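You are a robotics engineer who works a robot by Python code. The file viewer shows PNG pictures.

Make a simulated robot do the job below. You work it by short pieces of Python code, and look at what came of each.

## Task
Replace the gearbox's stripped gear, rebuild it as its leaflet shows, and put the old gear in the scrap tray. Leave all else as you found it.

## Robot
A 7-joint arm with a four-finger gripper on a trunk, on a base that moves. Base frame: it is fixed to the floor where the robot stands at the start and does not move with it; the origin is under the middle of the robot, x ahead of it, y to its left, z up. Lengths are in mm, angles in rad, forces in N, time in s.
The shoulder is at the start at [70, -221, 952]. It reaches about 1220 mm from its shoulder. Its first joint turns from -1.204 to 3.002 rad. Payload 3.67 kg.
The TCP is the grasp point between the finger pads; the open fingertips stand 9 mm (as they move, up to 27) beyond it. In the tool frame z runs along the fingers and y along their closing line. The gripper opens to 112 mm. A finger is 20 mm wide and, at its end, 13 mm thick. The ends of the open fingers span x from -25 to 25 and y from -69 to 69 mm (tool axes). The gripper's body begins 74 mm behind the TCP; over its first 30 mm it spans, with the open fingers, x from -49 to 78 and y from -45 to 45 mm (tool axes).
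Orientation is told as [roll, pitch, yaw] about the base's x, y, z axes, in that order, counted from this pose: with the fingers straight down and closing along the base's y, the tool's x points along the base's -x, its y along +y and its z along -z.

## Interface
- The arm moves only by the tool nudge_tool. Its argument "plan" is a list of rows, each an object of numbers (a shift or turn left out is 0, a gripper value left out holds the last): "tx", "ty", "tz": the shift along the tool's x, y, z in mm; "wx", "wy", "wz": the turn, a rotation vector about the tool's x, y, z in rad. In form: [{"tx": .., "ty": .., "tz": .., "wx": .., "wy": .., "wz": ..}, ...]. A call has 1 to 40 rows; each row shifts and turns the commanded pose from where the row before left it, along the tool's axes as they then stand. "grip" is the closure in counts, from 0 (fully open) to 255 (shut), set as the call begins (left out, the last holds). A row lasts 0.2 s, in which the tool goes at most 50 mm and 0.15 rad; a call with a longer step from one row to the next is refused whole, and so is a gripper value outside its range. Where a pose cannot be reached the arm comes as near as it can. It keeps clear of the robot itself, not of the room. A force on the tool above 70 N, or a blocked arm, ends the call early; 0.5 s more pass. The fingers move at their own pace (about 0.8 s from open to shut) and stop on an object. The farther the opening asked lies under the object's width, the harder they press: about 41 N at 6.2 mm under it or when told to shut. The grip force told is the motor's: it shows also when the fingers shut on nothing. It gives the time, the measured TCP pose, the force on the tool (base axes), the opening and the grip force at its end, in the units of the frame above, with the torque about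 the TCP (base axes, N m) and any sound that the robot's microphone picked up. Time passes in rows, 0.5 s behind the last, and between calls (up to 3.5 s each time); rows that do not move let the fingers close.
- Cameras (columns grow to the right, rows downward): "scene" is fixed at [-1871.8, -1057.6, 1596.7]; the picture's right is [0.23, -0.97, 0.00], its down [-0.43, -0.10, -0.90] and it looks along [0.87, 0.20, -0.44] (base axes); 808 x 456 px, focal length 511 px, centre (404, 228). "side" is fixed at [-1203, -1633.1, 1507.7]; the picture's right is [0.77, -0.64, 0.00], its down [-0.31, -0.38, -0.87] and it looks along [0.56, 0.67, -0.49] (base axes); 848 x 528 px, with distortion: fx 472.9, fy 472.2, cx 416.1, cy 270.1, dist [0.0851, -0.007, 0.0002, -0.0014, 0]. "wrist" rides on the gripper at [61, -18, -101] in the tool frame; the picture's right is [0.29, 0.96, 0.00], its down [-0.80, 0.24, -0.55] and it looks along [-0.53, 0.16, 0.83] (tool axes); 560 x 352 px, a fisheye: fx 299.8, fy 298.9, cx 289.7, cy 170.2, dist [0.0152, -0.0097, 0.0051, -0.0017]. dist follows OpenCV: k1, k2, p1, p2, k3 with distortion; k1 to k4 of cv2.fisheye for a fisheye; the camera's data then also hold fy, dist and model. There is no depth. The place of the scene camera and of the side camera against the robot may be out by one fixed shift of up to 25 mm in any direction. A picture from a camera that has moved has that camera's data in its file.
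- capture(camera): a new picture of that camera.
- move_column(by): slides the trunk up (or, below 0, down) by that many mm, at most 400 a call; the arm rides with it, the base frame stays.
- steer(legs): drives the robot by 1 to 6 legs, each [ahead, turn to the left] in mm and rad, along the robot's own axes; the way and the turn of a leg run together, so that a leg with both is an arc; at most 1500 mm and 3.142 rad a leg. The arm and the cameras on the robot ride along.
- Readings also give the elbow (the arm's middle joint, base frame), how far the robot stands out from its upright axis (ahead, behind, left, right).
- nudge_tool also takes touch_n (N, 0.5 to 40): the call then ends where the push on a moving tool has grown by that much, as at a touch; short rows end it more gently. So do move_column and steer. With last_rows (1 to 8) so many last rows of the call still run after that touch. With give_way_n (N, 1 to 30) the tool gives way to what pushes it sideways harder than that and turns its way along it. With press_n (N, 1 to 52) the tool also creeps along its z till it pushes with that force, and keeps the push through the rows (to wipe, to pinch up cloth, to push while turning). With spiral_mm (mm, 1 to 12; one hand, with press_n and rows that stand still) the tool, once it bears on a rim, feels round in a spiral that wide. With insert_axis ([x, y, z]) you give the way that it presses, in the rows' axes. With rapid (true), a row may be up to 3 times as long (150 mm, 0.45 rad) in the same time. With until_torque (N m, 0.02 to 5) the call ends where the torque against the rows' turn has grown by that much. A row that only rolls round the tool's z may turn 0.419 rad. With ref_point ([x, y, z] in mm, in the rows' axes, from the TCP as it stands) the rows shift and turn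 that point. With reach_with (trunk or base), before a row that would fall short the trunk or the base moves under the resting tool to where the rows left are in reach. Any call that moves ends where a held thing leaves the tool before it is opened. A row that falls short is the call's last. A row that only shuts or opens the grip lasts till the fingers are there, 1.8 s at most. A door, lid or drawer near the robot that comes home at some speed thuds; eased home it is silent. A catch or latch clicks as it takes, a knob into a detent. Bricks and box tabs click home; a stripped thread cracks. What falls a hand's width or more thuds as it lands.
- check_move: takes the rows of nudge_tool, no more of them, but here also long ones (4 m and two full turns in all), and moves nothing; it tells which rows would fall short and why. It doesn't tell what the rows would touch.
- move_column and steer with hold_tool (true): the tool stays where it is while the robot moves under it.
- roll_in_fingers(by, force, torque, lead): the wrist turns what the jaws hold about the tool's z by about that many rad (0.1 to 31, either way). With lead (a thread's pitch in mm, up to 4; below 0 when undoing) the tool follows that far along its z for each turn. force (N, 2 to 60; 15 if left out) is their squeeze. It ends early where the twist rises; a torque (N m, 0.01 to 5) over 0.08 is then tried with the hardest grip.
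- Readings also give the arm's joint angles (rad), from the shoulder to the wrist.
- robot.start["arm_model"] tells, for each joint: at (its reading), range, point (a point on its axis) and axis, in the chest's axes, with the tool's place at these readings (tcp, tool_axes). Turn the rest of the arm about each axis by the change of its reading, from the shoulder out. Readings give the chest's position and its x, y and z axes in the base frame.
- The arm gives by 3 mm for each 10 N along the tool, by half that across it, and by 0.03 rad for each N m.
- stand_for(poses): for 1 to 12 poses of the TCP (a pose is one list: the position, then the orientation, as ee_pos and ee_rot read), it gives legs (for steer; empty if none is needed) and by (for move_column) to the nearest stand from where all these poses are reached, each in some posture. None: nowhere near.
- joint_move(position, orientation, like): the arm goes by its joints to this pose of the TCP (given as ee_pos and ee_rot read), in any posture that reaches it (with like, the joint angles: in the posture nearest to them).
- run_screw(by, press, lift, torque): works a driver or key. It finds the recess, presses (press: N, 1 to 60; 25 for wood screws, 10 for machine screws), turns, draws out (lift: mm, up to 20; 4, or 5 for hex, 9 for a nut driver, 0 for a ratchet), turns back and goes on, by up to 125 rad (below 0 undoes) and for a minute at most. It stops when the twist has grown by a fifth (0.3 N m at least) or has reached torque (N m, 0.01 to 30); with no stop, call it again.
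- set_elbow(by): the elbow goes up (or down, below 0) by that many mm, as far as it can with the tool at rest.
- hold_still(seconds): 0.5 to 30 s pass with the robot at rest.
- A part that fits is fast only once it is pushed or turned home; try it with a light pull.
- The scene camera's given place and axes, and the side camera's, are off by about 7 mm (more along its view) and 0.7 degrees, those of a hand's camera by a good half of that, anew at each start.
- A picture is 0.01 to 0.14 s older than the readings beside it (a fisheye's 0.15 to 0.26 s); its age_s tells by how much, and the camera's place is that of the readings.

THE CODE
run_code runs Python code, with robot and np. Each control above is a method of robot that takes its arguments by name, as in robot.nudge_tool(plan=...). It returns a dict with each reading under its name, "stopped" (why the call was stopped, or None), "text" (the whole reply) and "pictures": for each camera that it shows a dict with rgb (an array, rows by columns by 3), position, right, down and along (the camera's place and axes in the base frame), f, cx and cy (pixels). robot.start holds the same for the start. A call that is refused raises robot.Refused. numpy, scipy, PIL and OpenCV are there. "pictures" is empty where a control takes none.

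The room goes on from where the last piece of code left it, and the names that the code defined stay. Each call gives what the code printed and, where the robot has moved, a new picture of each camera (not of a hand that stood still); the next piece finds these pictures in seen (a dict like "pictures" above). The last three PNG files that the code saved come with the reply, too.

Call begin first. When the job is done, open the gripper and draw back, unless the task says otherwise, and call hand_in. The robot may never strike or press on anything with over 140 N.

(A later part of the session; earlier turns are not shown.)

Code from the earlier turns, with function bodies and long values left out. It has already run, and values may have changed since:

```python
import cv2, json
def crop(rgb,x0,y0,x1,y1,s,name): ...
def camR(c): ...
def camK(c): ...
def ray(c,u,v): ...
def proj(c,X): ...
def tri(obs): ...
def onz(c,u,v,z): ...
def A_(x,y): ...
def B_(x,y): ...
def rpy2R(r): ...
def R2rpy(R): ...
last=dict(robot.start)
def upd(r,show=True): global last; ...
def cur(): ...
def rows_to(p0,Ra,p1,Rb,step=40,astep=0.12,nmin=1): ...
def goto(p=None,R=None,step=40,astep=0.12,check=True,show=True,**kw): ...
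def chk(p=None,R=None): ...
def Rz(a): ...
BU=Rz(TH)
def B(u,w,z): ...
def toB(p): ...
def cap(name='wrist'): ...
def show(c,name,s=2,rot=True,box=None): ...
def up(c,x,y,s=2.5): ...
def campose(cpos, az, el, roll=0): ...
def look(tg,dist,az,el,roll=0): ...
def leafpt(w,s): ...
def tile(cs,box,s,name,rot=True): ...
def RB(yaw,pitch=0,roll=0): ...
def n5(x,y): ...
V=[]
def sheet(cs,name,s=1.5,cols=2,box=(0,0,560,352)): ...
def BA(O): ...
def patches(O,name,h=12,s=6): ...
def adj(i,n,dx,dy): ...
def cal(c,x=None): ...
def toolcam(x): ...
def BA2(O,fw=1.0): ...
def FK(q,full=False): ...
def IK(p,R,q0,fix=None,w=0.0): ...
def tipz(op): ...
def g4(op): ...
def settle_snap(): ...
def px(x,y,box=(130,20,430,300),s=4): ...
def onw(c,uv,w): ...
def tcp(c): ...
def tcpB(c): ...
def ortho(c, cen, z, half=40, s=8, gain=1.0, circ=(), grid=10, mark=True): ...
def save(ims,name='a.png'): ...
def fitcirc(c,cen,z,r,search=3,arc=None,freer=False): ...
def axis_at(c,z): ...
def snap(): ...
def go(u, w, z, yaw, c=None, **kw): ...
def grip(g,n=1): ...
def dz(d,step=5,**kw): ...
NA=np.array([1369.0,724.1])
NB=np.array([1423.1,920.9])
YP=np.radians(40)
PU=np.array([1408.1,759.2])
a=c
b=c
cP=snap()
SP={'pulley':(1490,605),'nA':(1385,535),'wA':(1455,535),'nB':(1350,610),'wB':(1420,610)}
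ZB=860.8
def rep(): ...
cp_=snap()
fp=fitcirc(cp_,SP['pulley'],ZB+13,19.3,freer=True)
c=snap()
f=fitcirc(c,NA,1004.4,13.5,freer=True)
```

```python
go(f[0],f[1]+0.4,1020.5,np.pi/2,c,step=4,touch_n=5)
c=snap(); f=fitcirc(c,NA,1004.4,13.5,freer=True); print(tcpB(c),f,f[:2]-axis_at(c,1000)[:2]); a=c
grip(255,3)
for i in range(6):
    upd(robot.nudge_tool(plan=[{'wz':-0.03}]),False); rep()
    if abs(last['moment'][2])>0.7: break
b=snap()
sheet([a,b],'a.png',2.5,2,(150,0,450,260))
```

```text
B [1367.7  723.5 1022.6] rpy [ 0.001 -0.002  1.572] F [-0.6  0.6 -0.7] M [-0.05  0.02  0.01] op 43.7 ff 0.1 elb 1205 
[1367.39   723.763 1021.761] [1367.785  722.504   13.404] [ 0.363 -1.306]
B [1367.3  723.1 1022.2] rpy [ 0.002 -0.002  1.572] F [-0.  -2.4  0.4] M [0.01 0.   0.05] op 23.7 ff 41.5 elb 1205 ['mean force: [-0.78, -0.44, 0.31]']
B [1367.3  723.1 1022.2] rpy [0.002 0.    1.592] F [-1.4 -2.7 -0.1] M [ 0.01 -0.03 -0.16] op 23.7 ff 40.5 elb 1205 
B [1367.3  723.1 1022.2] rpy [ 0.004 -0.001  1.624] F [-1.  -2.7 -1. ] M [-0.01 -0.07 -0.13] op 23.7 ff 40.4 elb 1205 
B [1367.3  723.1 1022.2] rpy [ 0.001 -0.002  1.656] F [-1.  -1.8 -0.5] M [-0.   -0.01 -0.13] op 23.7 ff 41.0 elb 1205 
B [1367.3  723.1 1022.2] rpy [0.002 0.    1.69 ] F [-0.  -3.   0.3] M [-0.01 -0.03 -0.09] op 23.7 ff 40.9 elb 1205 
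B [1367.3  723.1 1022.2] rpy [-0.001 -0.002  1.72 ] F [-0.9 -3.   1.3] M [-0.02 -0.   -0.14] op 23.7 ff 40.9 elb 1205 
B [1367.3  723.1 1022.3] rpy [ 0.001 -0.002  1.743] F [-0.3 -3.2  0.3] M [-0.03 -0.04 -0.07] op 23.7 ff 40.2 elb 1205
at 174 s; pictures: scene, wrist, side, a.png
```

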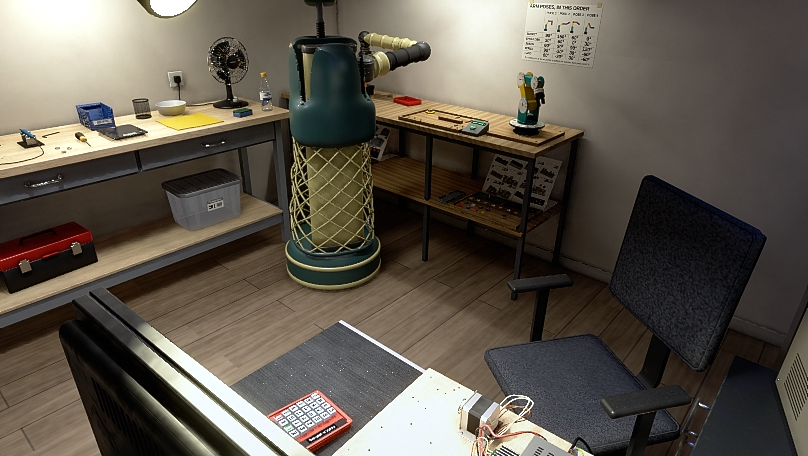

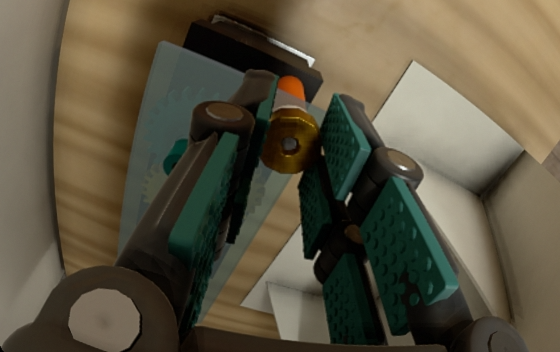

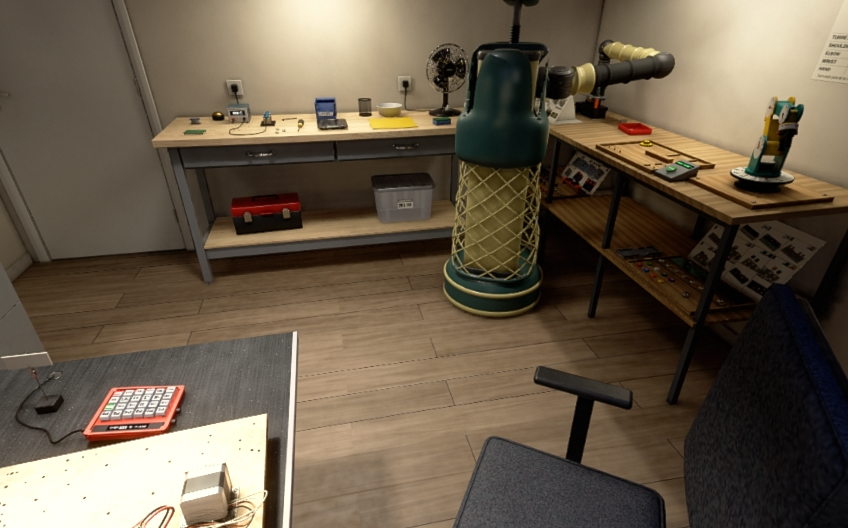

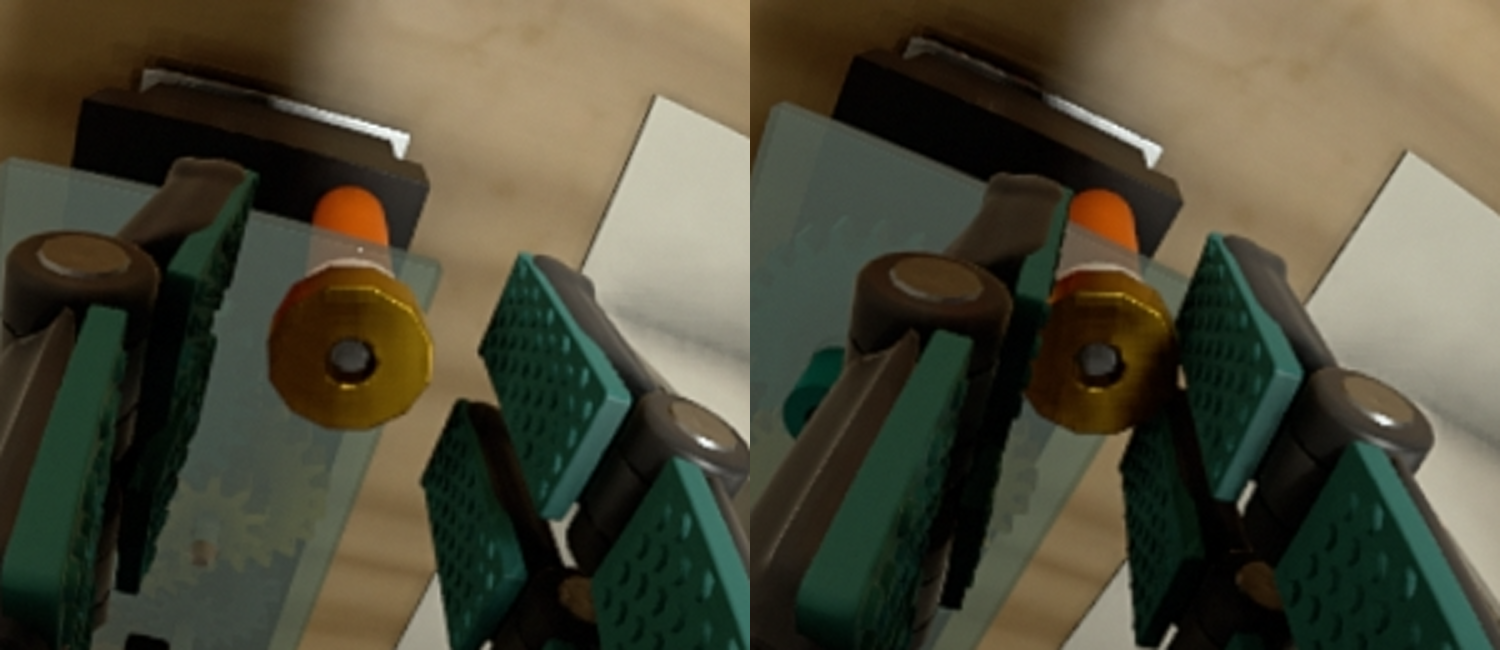

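```python
upd(robot.nudge_tool(plan=[{'wz':-0.1}]*4),False); rep()
r=upd(robot.roll_in_fingers(by=-6.28,force=20,torque=0.4,lead=-1.5),False); rep(); print(r['text'][-500:])
c=snap(); f=fitcirc(c,NA,1006,13.5,freer=True); print(tcpB(c),f,f[:2]-axis_at(c,1000)[:2])
sheet([c],'a.png',3,1,(150,0,450,260))
```

```text
B [1367.3  723.1 1022.3] rpy [ 0.001 -0.003  2.152] F [-1.4 -3.   0.2] M [-0.03 -0.03 -0.13] op 23.7 ff 40.8 elb 1199 
B [1363.2  719.6 1024.3] rpy [-0.001 -0.001  2.148] F [ 0.2 -0.5 -0.9] M [-0.03  0.03 -0.01] op 35.7 ff 0.1 elb 1340 ['mean force: [-0.03, 0.28, -0.27]', 'fingers rolled: -6.283', 'strokes: 4']
1, -0.5, -0.9]
mean force: [-0.03, 0.28, -0.27]
moment: [-0.01, 0.04, -0.01]
opening: 35.7
finger_force: 0.1
joint angles: [2.328, 0.99, 0.709, 1.712, -1.204, -1.339, -0.541]
elbow: [1300.0, -436.8, 1340.7]
trunk travel left (down, up): [-601.0, 239.0]
robot x, y, heading: [682.0, -78.6, 0.595]
stands out: [798.0, 280.0, 300.0, 740.0]
chest position: [679.9, -77.4, 1152.1]
chest axes: [[0.8291, 0.5591, -0.0003], [-0.5591, 0.8291, 0.0007], [0.0006, -0.0005, 1.0]]
fingers rolled: -6.283
strokes: 4
[1362.302  719.88  1023.052] [1367.285  721.302   13.752] [4.964 1.402]
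at 208 s; pictures: scene, wrist, side, a.png
```

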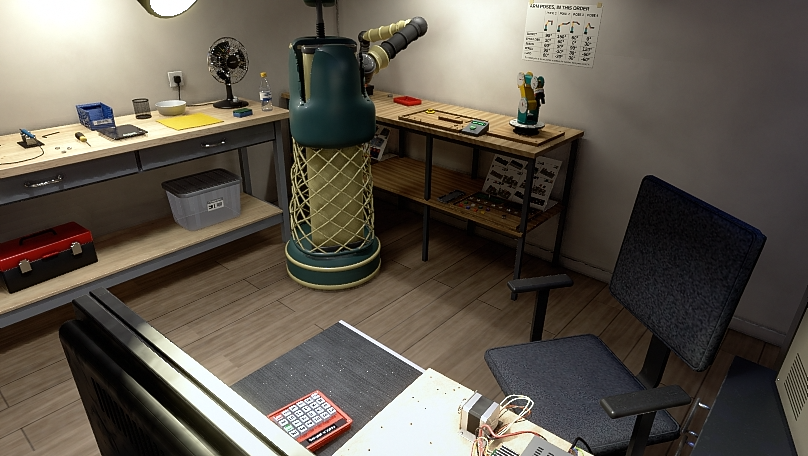

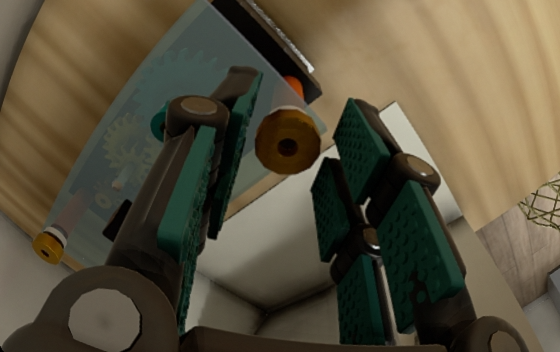

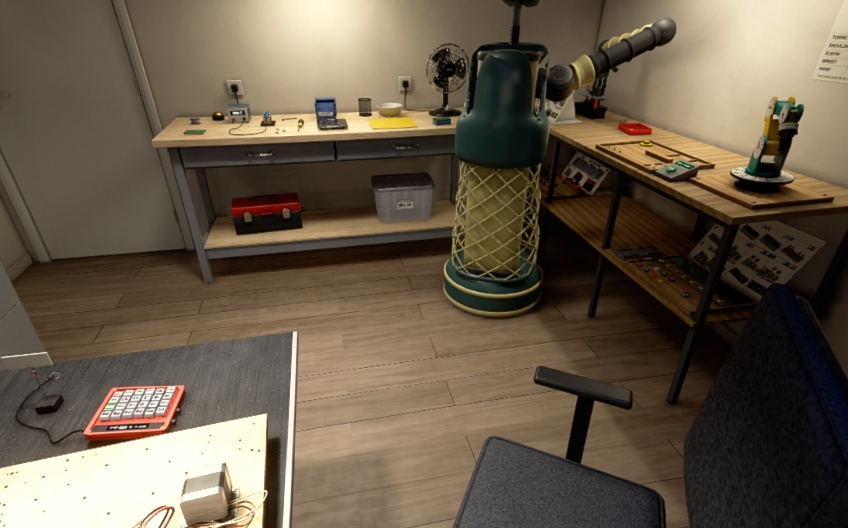

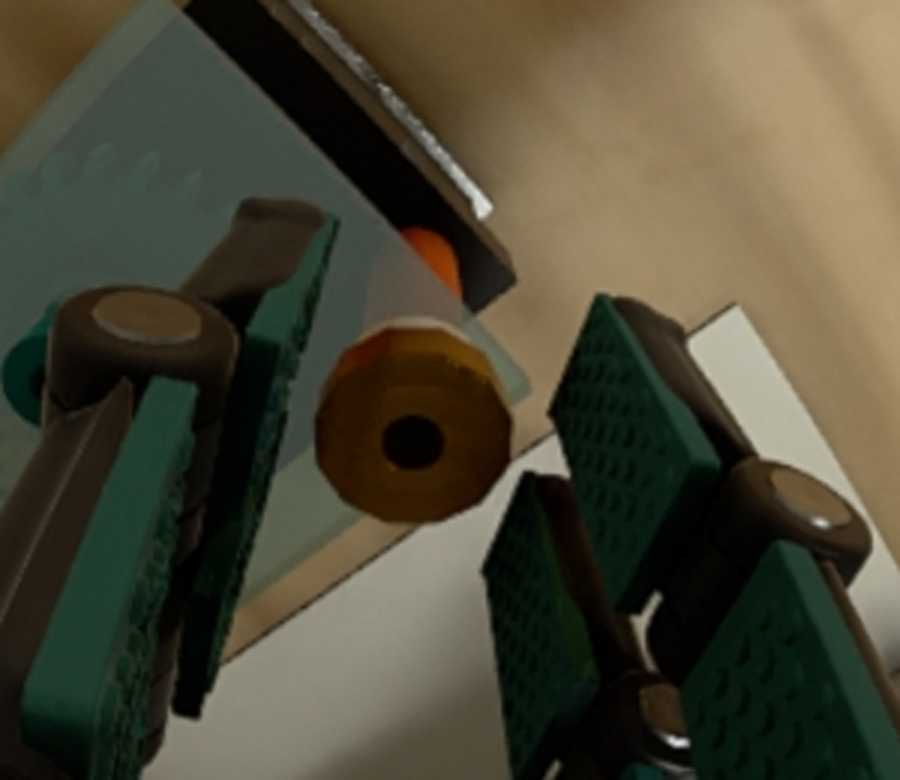

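```python
f=fitcirc(c,[1363,720],1006,13.5,search=5,freer=True); print(f)
save([ortho(c,NA+[15,15],1006,45,6,1.5,[f]),ortho(c,NB,1004.4,45,6,1.5,[(*NB,13.5)]),ortho(c,(1278.5,668.5),864,45,6,1.0,[(1278.5,668.5,2)])])
dz(35,8); c=snap()
go(1385,740,1075,np.pi/2,c,show=False); c=snap(); print(tcpB(c))
save([ortho(c,(1400,760),986,70,6,1.4,[]),ortho(V[19],(1400,760),986,70,6,1.4,[])],'b.png')
save([ortho(c,(1400,760),930.5,70,6,2,[]),ortho(V[19],(1400,760),930.5,70,6,2,[])],'c.png')
```

```text
[1363.066  720.498   13.306]
B [1363.4  720.5 1058. ] rpy [-0.001 -0.001  2.148] F [-0.2  0.6 -0.4] M [ 0.02  0.02 -0.02] op 35.7 ff 0.1 elb 1356 
[1385.742  741.061 1073.536]
at 212 s; pictures: scene, wrist, side, a.png, b.png, c.png
```

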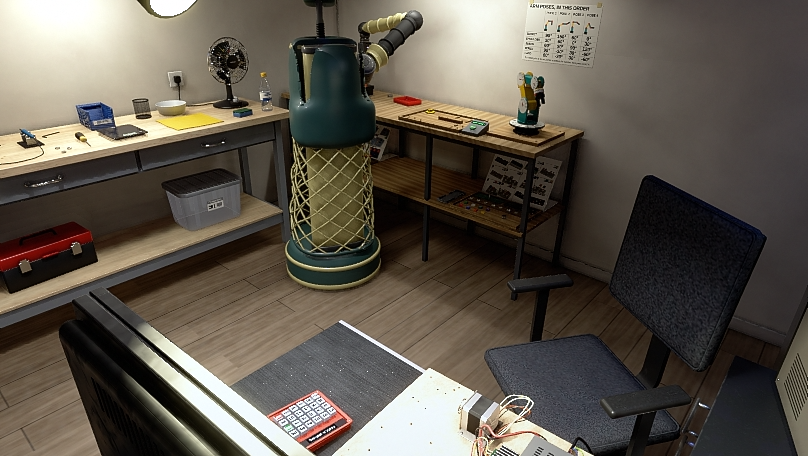

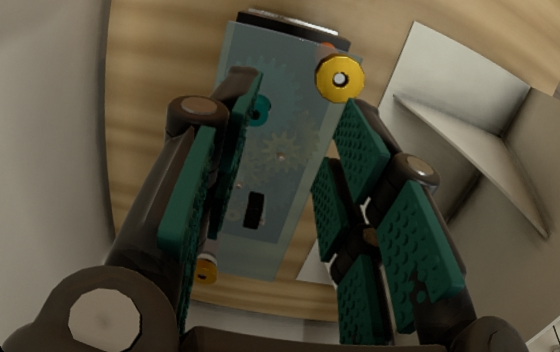

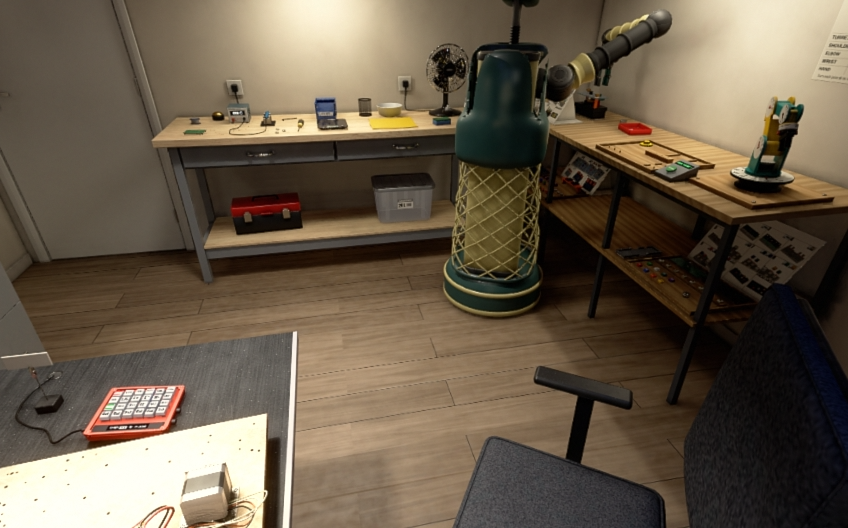

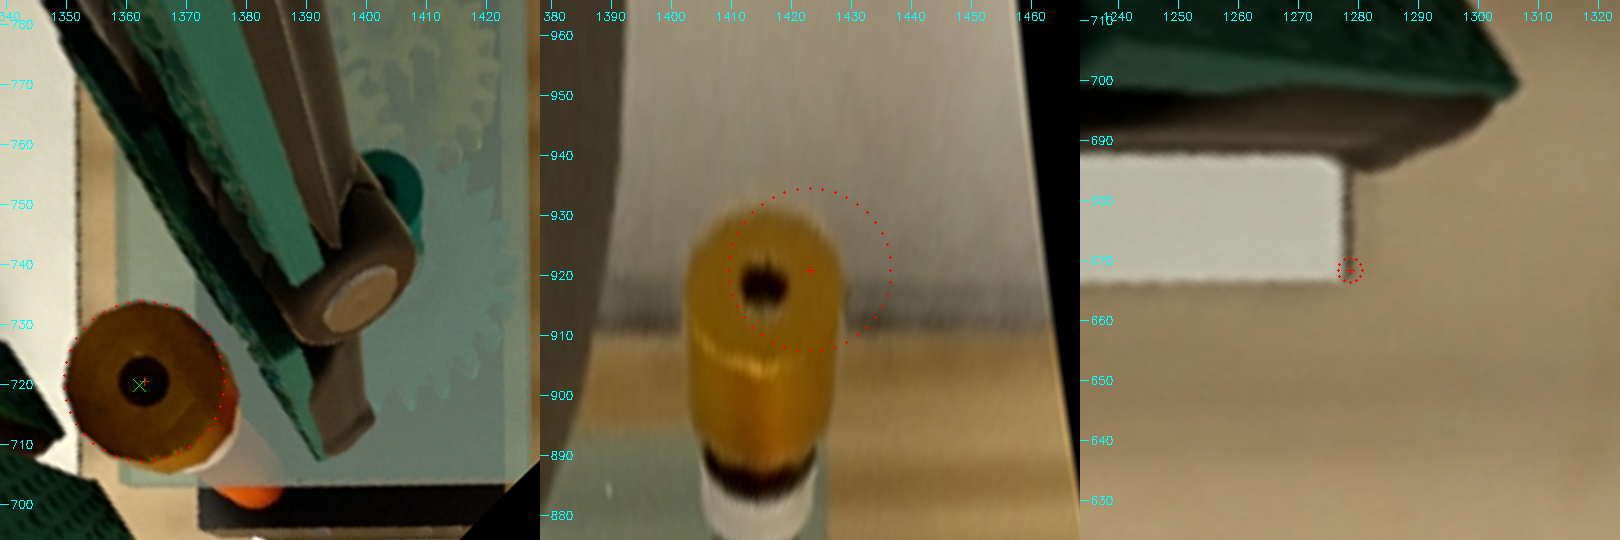

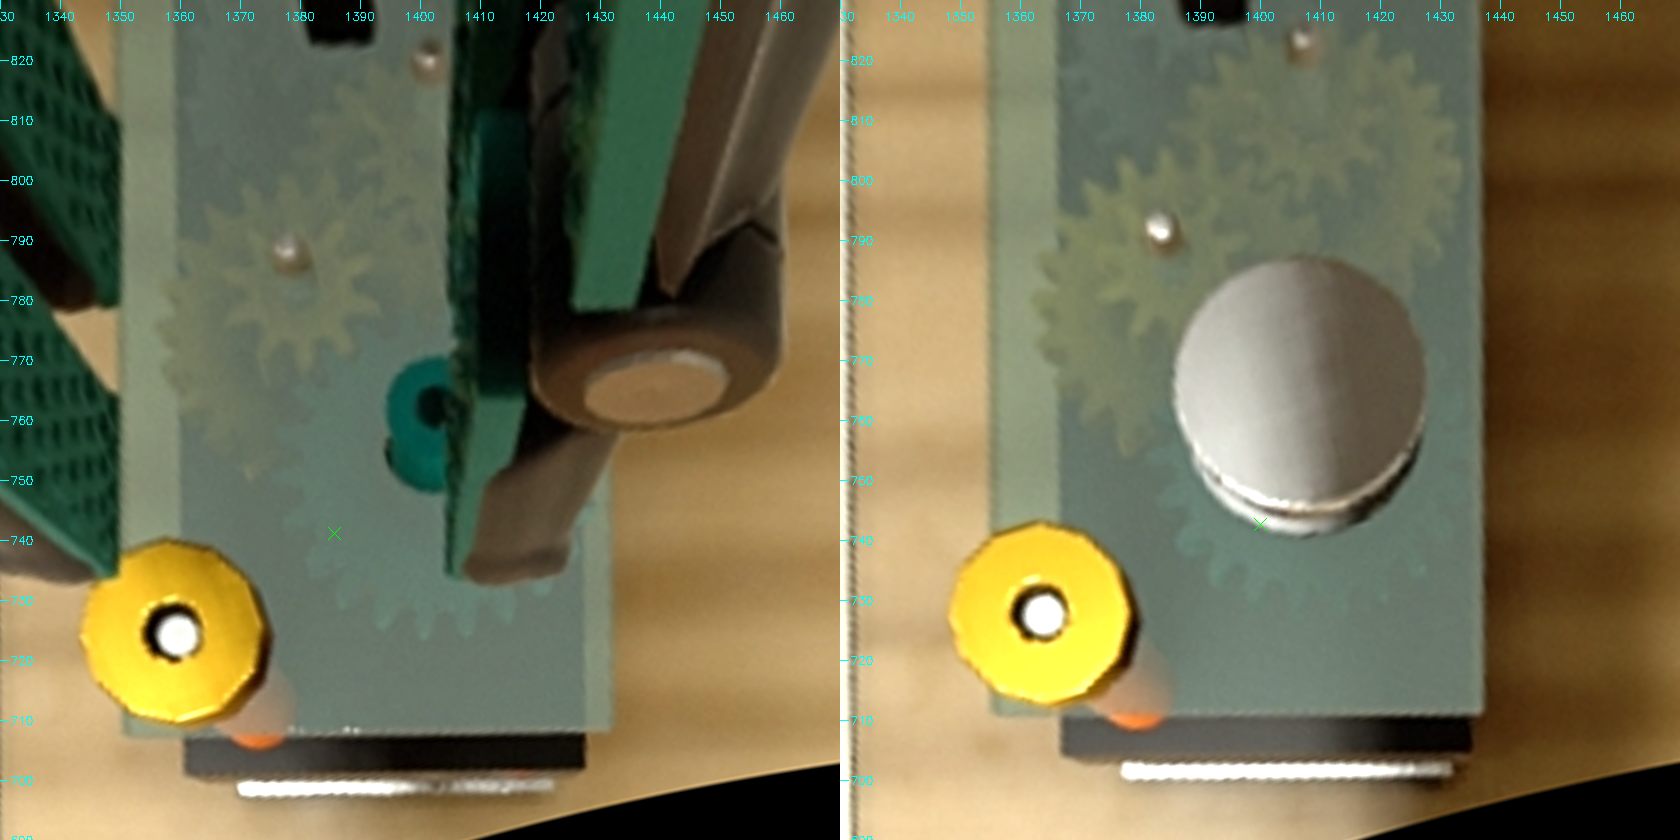

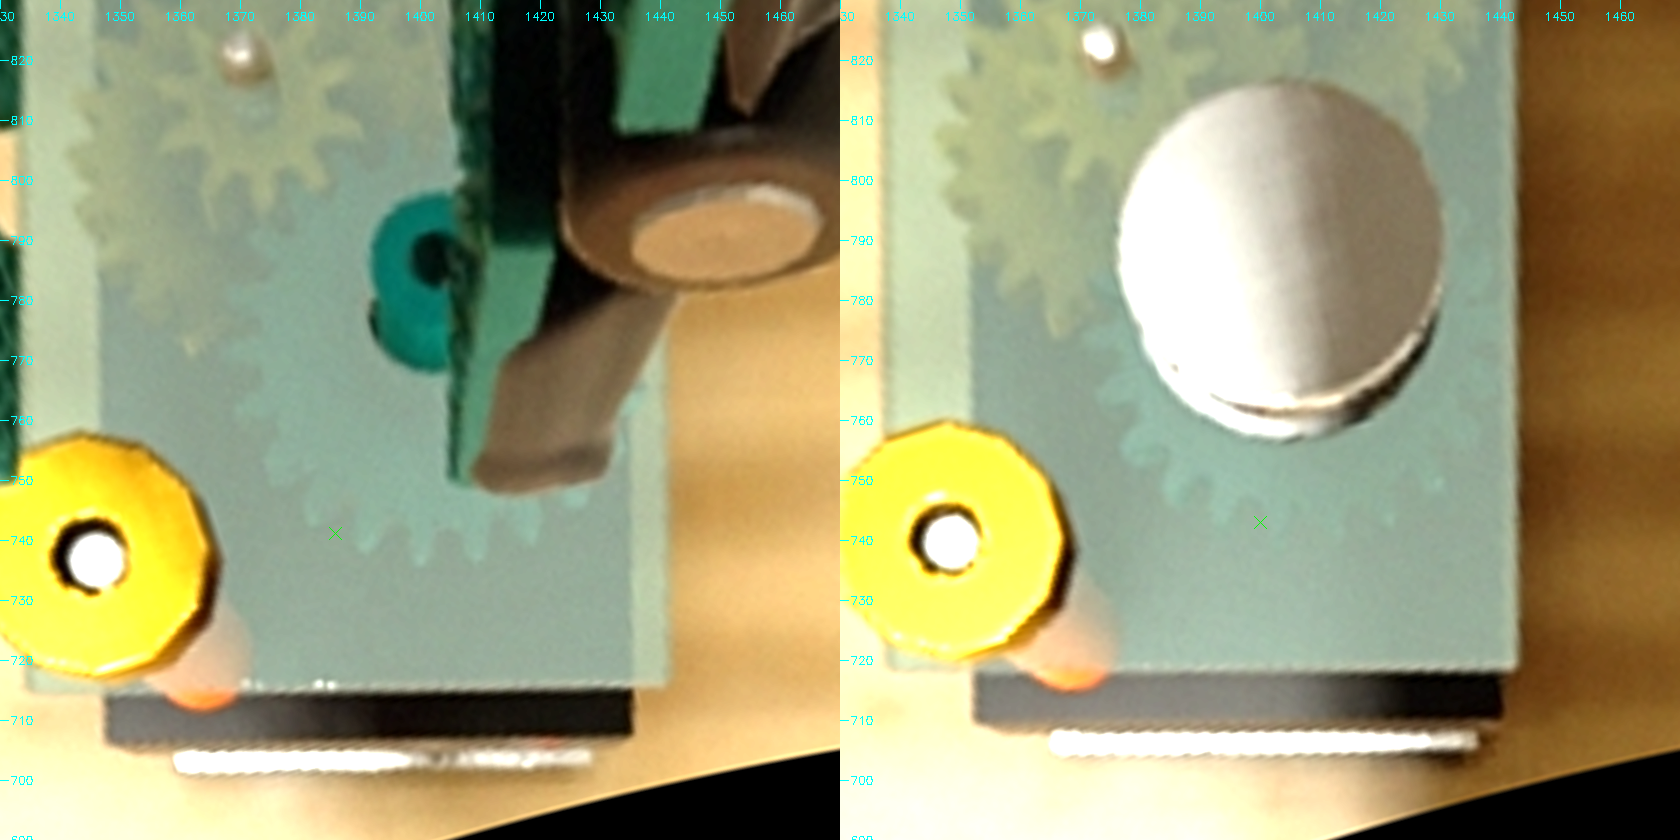

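```python
def sideview(tg,dist=175,az=np.pi/2,el=0.12,via=None):
    p,R=look(tg,dist,az,el); q=toB(p)
    go(q[0],q[1]-20,1070,np.pi/2,grip=0,show=False)
    go(*q,R,show=False); c=snap()
    go(q[0],q[1]-20,1070,np.pi/2,c,show=False); return c
def elev(c,w,u0,u1,z0,z1,s=10,gain=1.3):
    cc=cal(c); U,Z=np.meshgrid(u0+(np.arange(int((u1-u0)*s))+.5)/s,z1-(np.arange(int((z1-z0)*s))+.5)/s)
    uv=proj(cc,np.c_[U.ravel(),np.full(U.size,w),Z.ravel()]@BU.T).astype(np.float32).reshape(*U.shape,2)
    im=np.clip(cv2.remap(c['rgb'],uv[...,0],uv[...,1],cv2.INTER_CUBIC)*gain,0,255).astype(np.uint8)
    for z in np.arange(np.ceil(z0/5)*5,z1,5):
        y=int((z1-z)*s); cv2.line(im,(0,y),(12,y),(0,255,255),1); cv2.putText(im,str(int(z)),(14,y+4),0,.38,(0,255,255),1)
    for u in np.arange(np.ceil(u0/10)*10,u1,10):
        x=int((u-u0)*s); cv2.line(im,(x,0),(x,8),(0,255,255),1); cv2.putText(im,str(int(u)),(x-16,20),0,.38,(0,255,255),1)
    return im
cs1=sideview([1387,732,990])
save([elev(V[20],712,1345,1415,970,1015,12),elev(cs1,709,1340,1410,970,1015,12)])
```

```text
at 219 s; pictures: scene, wrist, side, a.png
```

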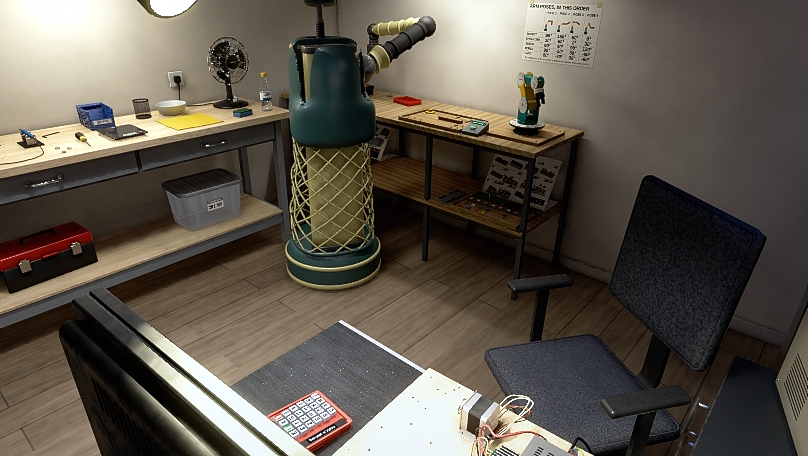

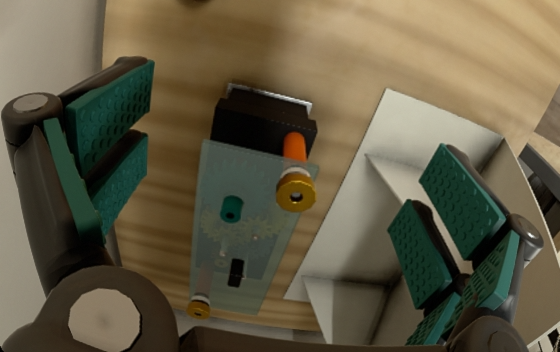

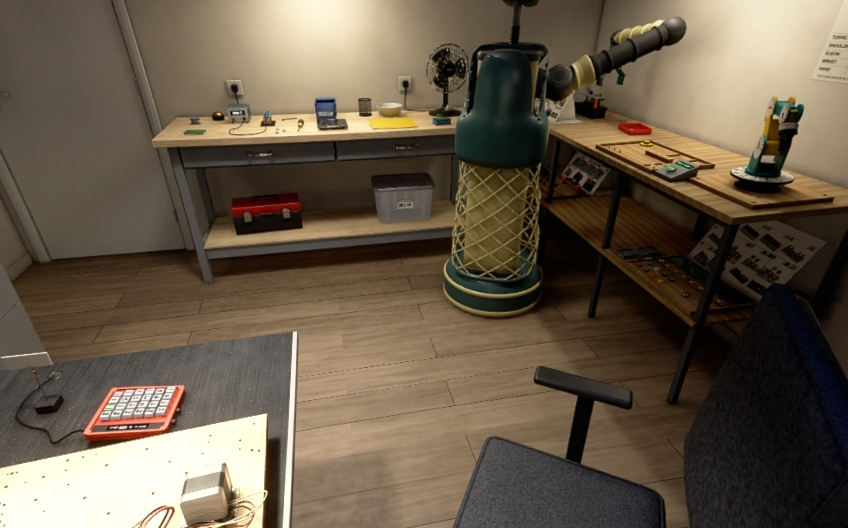

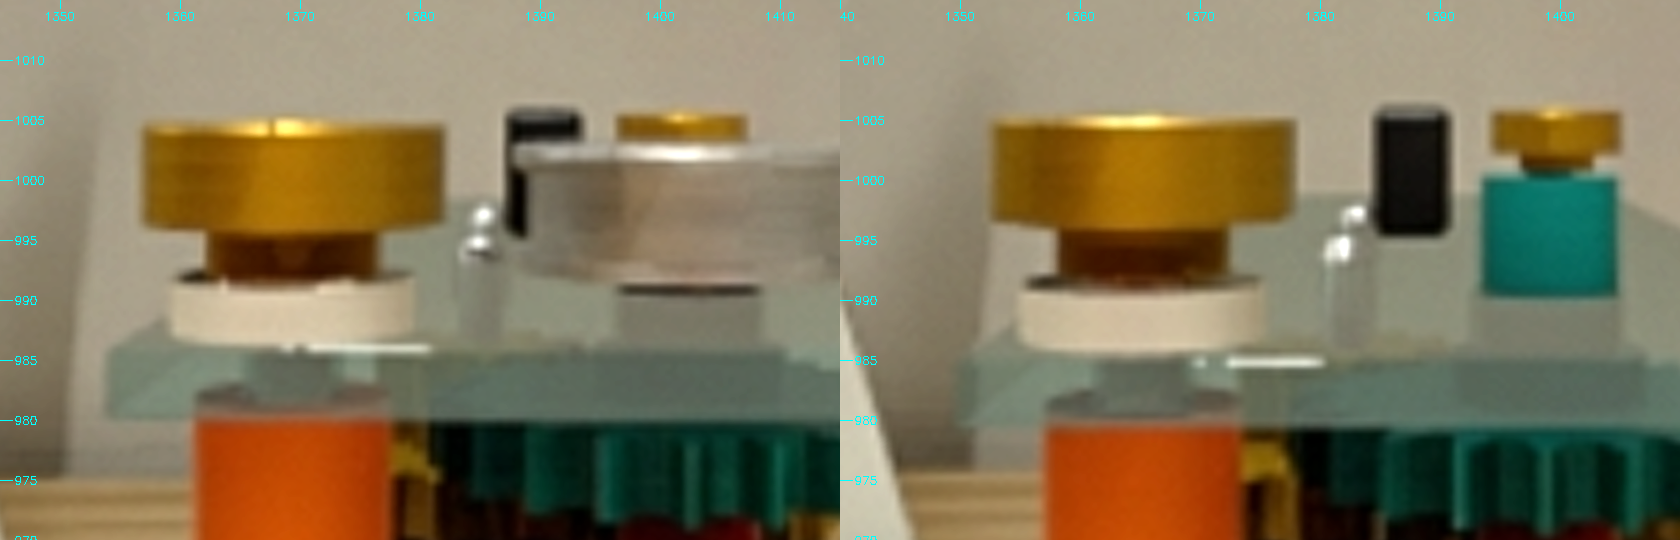

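```python
import datetime; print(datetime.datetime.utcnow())
def nud(plan,**kw): return upd(robot.nudge_tool(plan=plan,**kw),False)
def meanF(n=4):
    r=nud([{}]*n); return toB(r['mean force']) if 'mean force' in r else toB(r['force'])
def roll(a,step=0.25,**kw):
    n=int(np.ceil(abs(a)/step)); return nud([{'wz':a/n}]*n,**kw)
def centre_on(guess,zt,r,z,yaw,search=4,**kw):
    c=snap(); f=fitcirc(c,guess,zt,r,search=search); go(f[0],f[1],z,yaw,c,step=4,show=False,**kw); return f
NA=np.array([1363.3,720.5])
go(*NA,1045,0.6,grip=g4(40),show=False)
NA=centre_on(NA,1005.6,13.4,1035,0.6)[:2]
NA=centre_on(NA,1005.6,13.4,1021.5,0.6,search=2,touch_n=5)[:2]; rep()
c=snap(); f=fitcirc(c,NA,1005.6,13.4,search=2); print(f,axis_at(c,1000))
PITCH=1.25
def undo_stroke(A=3.3,g=g4(20.5)):
    nud([{}]*2,grip=g); op,ff=last['opening'],last['finger_force']
    rise=PITCH*A/2/np.pi; n=int(np.ceil(A/0.25/2))
    nud([{'tz':-rise/2}]+[{'wz':-A/2/n}]*n+[{'tz':-rise/2}]+[{'wz':-A/2/n}]*n); M=last['moment'][2]
    if last['stopped']: rep(); return 'stop'
    F0=meanF(); nud([{'tz':-0.8}]); F1=meanF(); up_=0.8
    while F1[2]>-1.8 and up_<3.5:
        nud([{'tz':-0.8}]); F1=meanF(); up_+=0.8
    print('op',op,'ff',ff,'M',M,'F0',F0.round(1),'F1',F1.round(1),'up',round(up_,1),toB(last['ee_pos']).round(1),'q7',last['joint angles'][6])
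    if F1[2]>-1.8: return 'off'
    nud([{'tz':up_}]); nud([{}]*2,grip=g4(36)); roll(A,0.4)
    return 'on'
for i in range(3):
    s=undo_stroke()
    if s!='on': break
print(s); c=snap(); print(tcpB(c)); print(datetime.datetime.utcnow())
```

```text
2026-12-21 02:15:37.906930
B [1363.4  720.2 1021.7] rpy [0.001 0.    0.598] F [ 0.2 -0.2 -0.2] M [ 0.01  0.03 -0.02] op 40.1 ff 0.1 elb 1386 
[1362.206  720.333] [1362.593  720.932 1000.   ]
op 24.3 ff 19.1 M 0.01 F0 [2.1 1.3 1.7] F1 [ 1.6 -0.  -3.5] up 2.4 [1363.4  721.7 1023.4] q7 -2.267
op 24.5 ff 15.9 M -0.02 F0 [-0.4  2.6  0. ] F1 [ 1.2  0.5 -1.9] up 0.8 [1364.2  720.7 1021.6] q7 -2.267
op 24.7 ff 23.8 M -0.02 F0 [1.1 3.1 1.5] F1 [-2.  -1.6 -3.6] up 2.4 [1362.8  721.1 1023.9] q7 -2.271
on
[1362.307  719.783 1023.384]
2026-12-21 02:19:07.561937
at 262 s; pictures: scene, wrist, side
```

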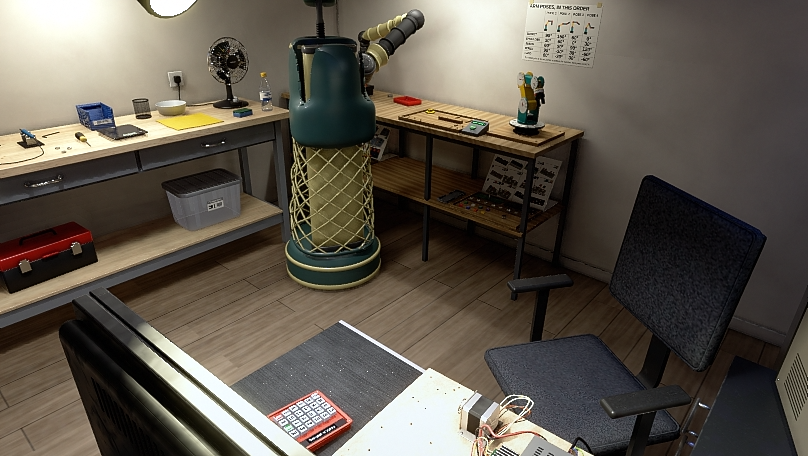

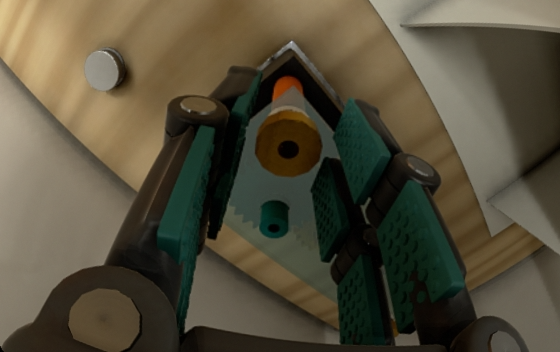

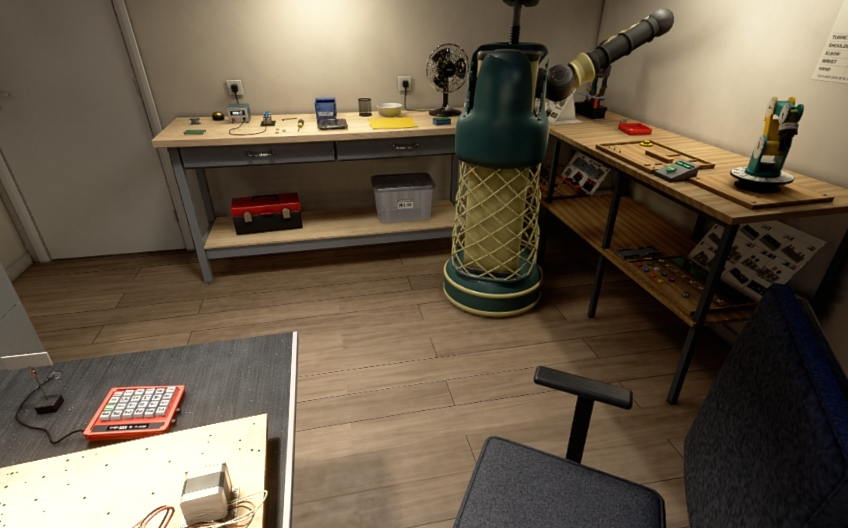

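```python
nA_strokes=3
for i in range(8):
    s=undo_stroke(); nA_strokes+=1
    if s!='on': break
print(s,nA_strokes); c=snap(); print(tcpB(c))
sheet([c],'a.png',3,1,(150,0,450,260))
```

```text
op 26.1 ff 24.2 M -0.06 F0 [-0.4 -2.2  1.3] F1 [ 1.5 -0.3 -3.3] up 1.6 [1363.5  720.  1023.8] q7 -2.265
op 23.9 ff 20.0 M 0.0 F0 [3.  0.6 3.5] F1 [-1.1 -3.  -3.1] up 2.4 [1362.7  721.7 1026.5] q7 -2.269
op 24.3 ff 15.3 M -0.01 F0 [2.3 0.4 0. ] F1 [-0.  -0.  -0.3] up 4.0 [1363.9  720.2 1029.7] q7 -2.267
off 6
[1363.631  719.751 1027.776]
at 300 s; pictures: scene, wrist, side, a.png
```

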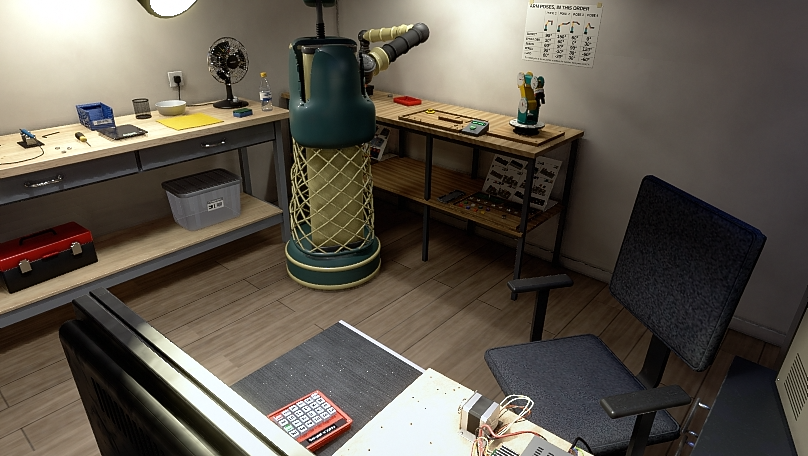

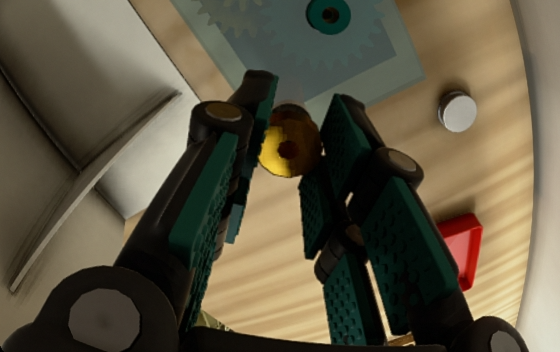

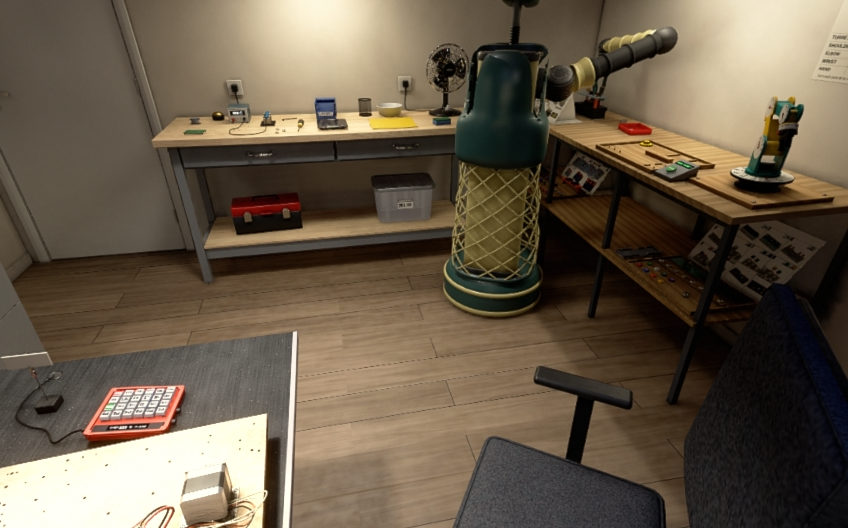

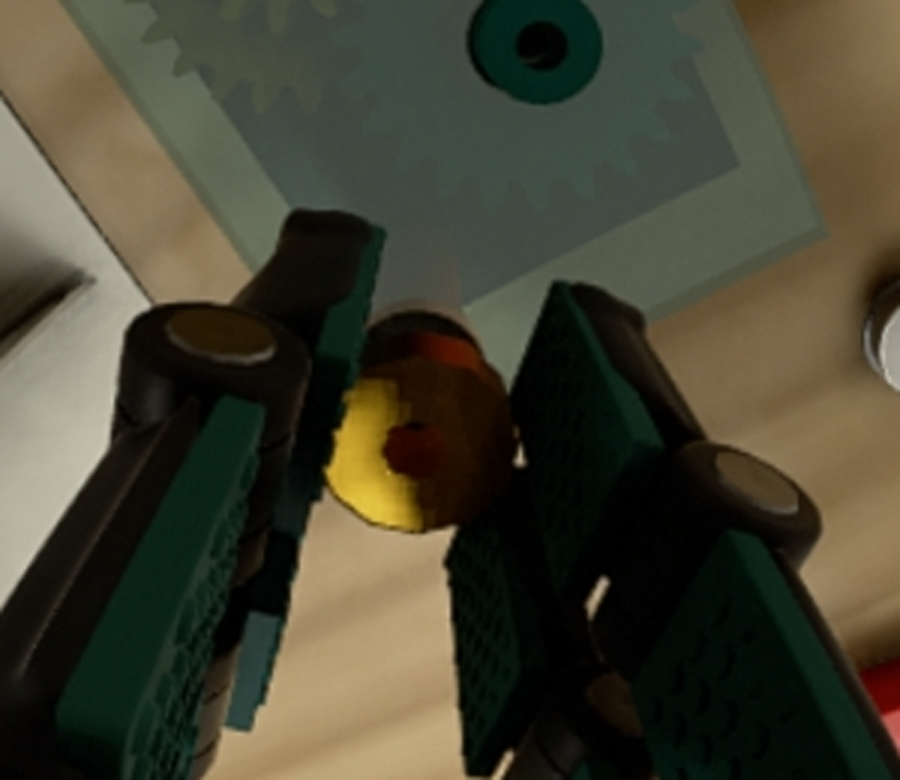

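```python
nud([{}]*2,grip=255); dz(10,2); dz(25,10)
def place(uv,zt,yaw=np.pi/2,op=40,ztrav=1060,lift=35,touch=2.5):
    go(*uv,ztrav,yaw,show=False,astep=0.14)
    go(*uv,zt+12,yaw,step=30,show=False)
    dz(-22,1.5,touch_n=touch); c=snap(); print('touch',tcpB(c))
    nud([{}]*2,grip=g4(op)); dz(lift,8); return c,snap()
a,b=place(SP['nA'],ZB+29.3)
f=fitcirc(b,SP['nA'],ZB+13.4,13.4,freer=True); print(f); save([ortho(b,SP['nA'],ZB+13.4,35,8,1.2,[f])])
```

```text
B [1362.7  719.5 1039.8] rpy [-0.003  0.004 -2.38 ] F [-0.7 -0.2 -0.3] M [ 0.01 -0.02 -0.01] op 23.9 ff 38.2 elb 1310 
B [1363.3  722.4 1064.4] rpy [-0.004  0.004 -2.38 ] F [-0.2  0.5 -0.3] M [ 0.01 -0.   -0.03] op 23.9 ff 38.3 elb 1319 
B [1386.   534.7  889.5] rpy [0.001 0.001 1.567] F [ 0.7 -0.6 -1.2] M [ 0.    0.   -0.01] op 23.9 ff 38.6 elb 1196 ['stopped in row 12: the force on the tool changed by as much as was asked']
touch [1385.641  533.11   888.251]
B [1386.9  533.1  924.1] rpy [0.003 0.001 1.567] F [-0.3 -0.4 -0.2] M [ 0.01 -0.04  0.03] op 39.5 ff 0.0 elb 1197 
[1385.919  534.364   13.267]
at 317 s; pictures: scene, wrist, side, a.png
```

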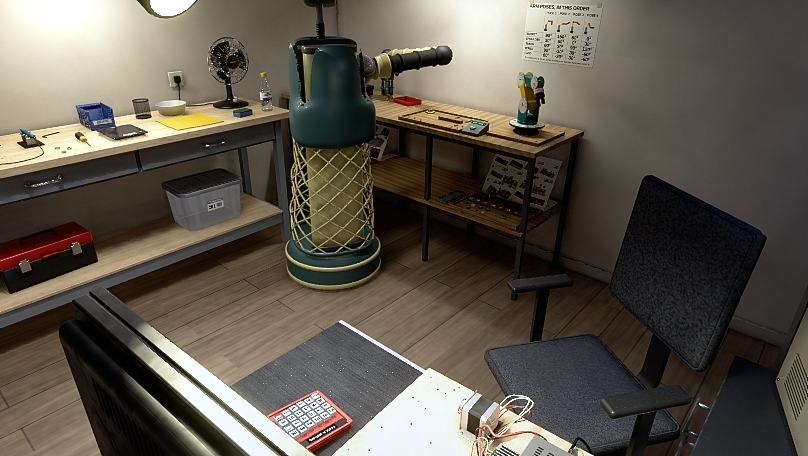

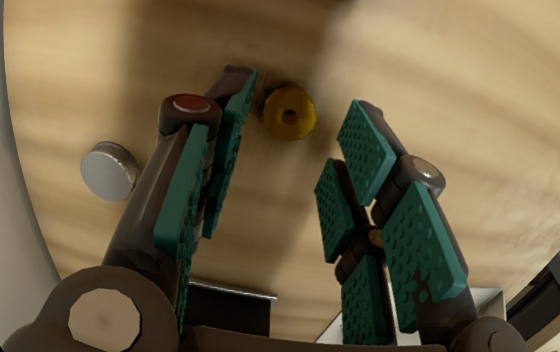

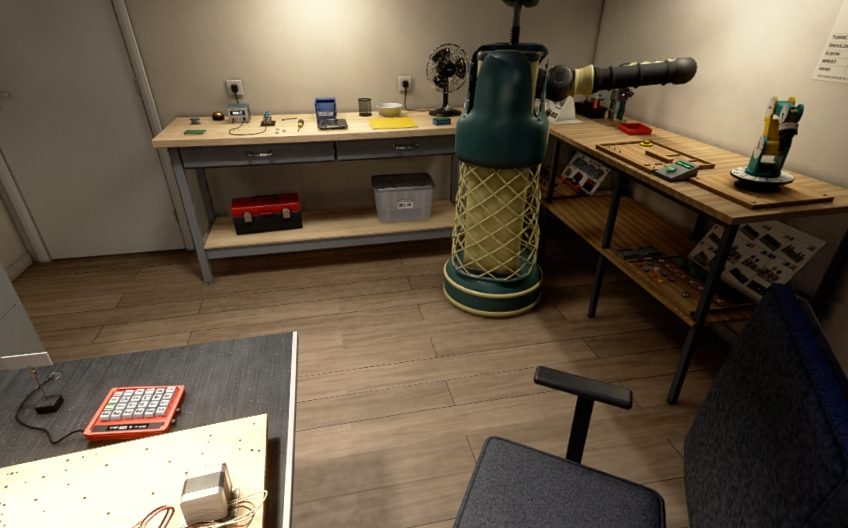

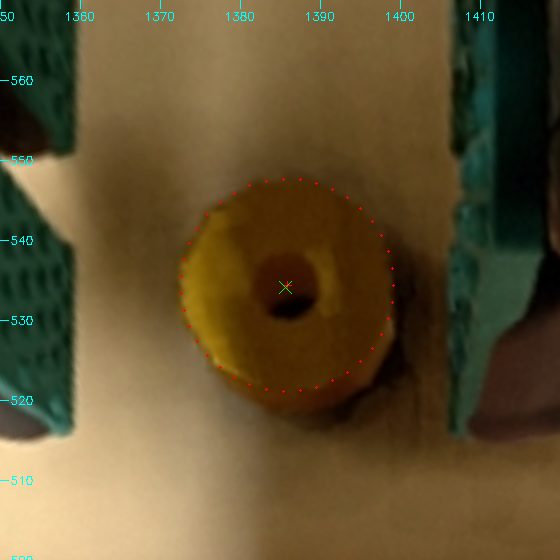

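```python
LOC={'pulley':fp[:2].copy(),'nA':f[:2].copy()}
go(*SP['nA'],1065,np.pi/2,show=False)
NB=np.array([1416.,917.])
go(*NB,1065,0.6,show=False); go(*NB,1045,0.6); print(last['joint angles'],toB(last['elbow']))
NB=centre_on(NB,1004.4,13.4,1035,0.6,search=7)[:2]; print(NB)
c=snap(); f=fitcirc(c,NB,1004.4,13.4,search=2,freer=True); print(f,axis_at(c,1000),tcpB(c))
save([ortho(c,NB,1004.4,35,8,1.4,[f])])
```

```text
B [1418.6  914.8 1042.4] rpy [ 0.004 -0.004  0.6  ] F [ 0.3 -0.4 -0.2] M [ 0.01 -0.    0.01] op 39.5 ff 0.2 elb 1346 
[2.084, 0.599, 0.754, 1.093, -0.955, -1.354, 0.754] [1285.376  459.3   1346.5  ]
[1415.646  922.57 ]
[1415.175  922.437   13.513] [1415.177  921.653 1000.   ] [1415.073  921.491 1036.   ]
at 324 s; pictures: scene, wrist, side, a.png
```

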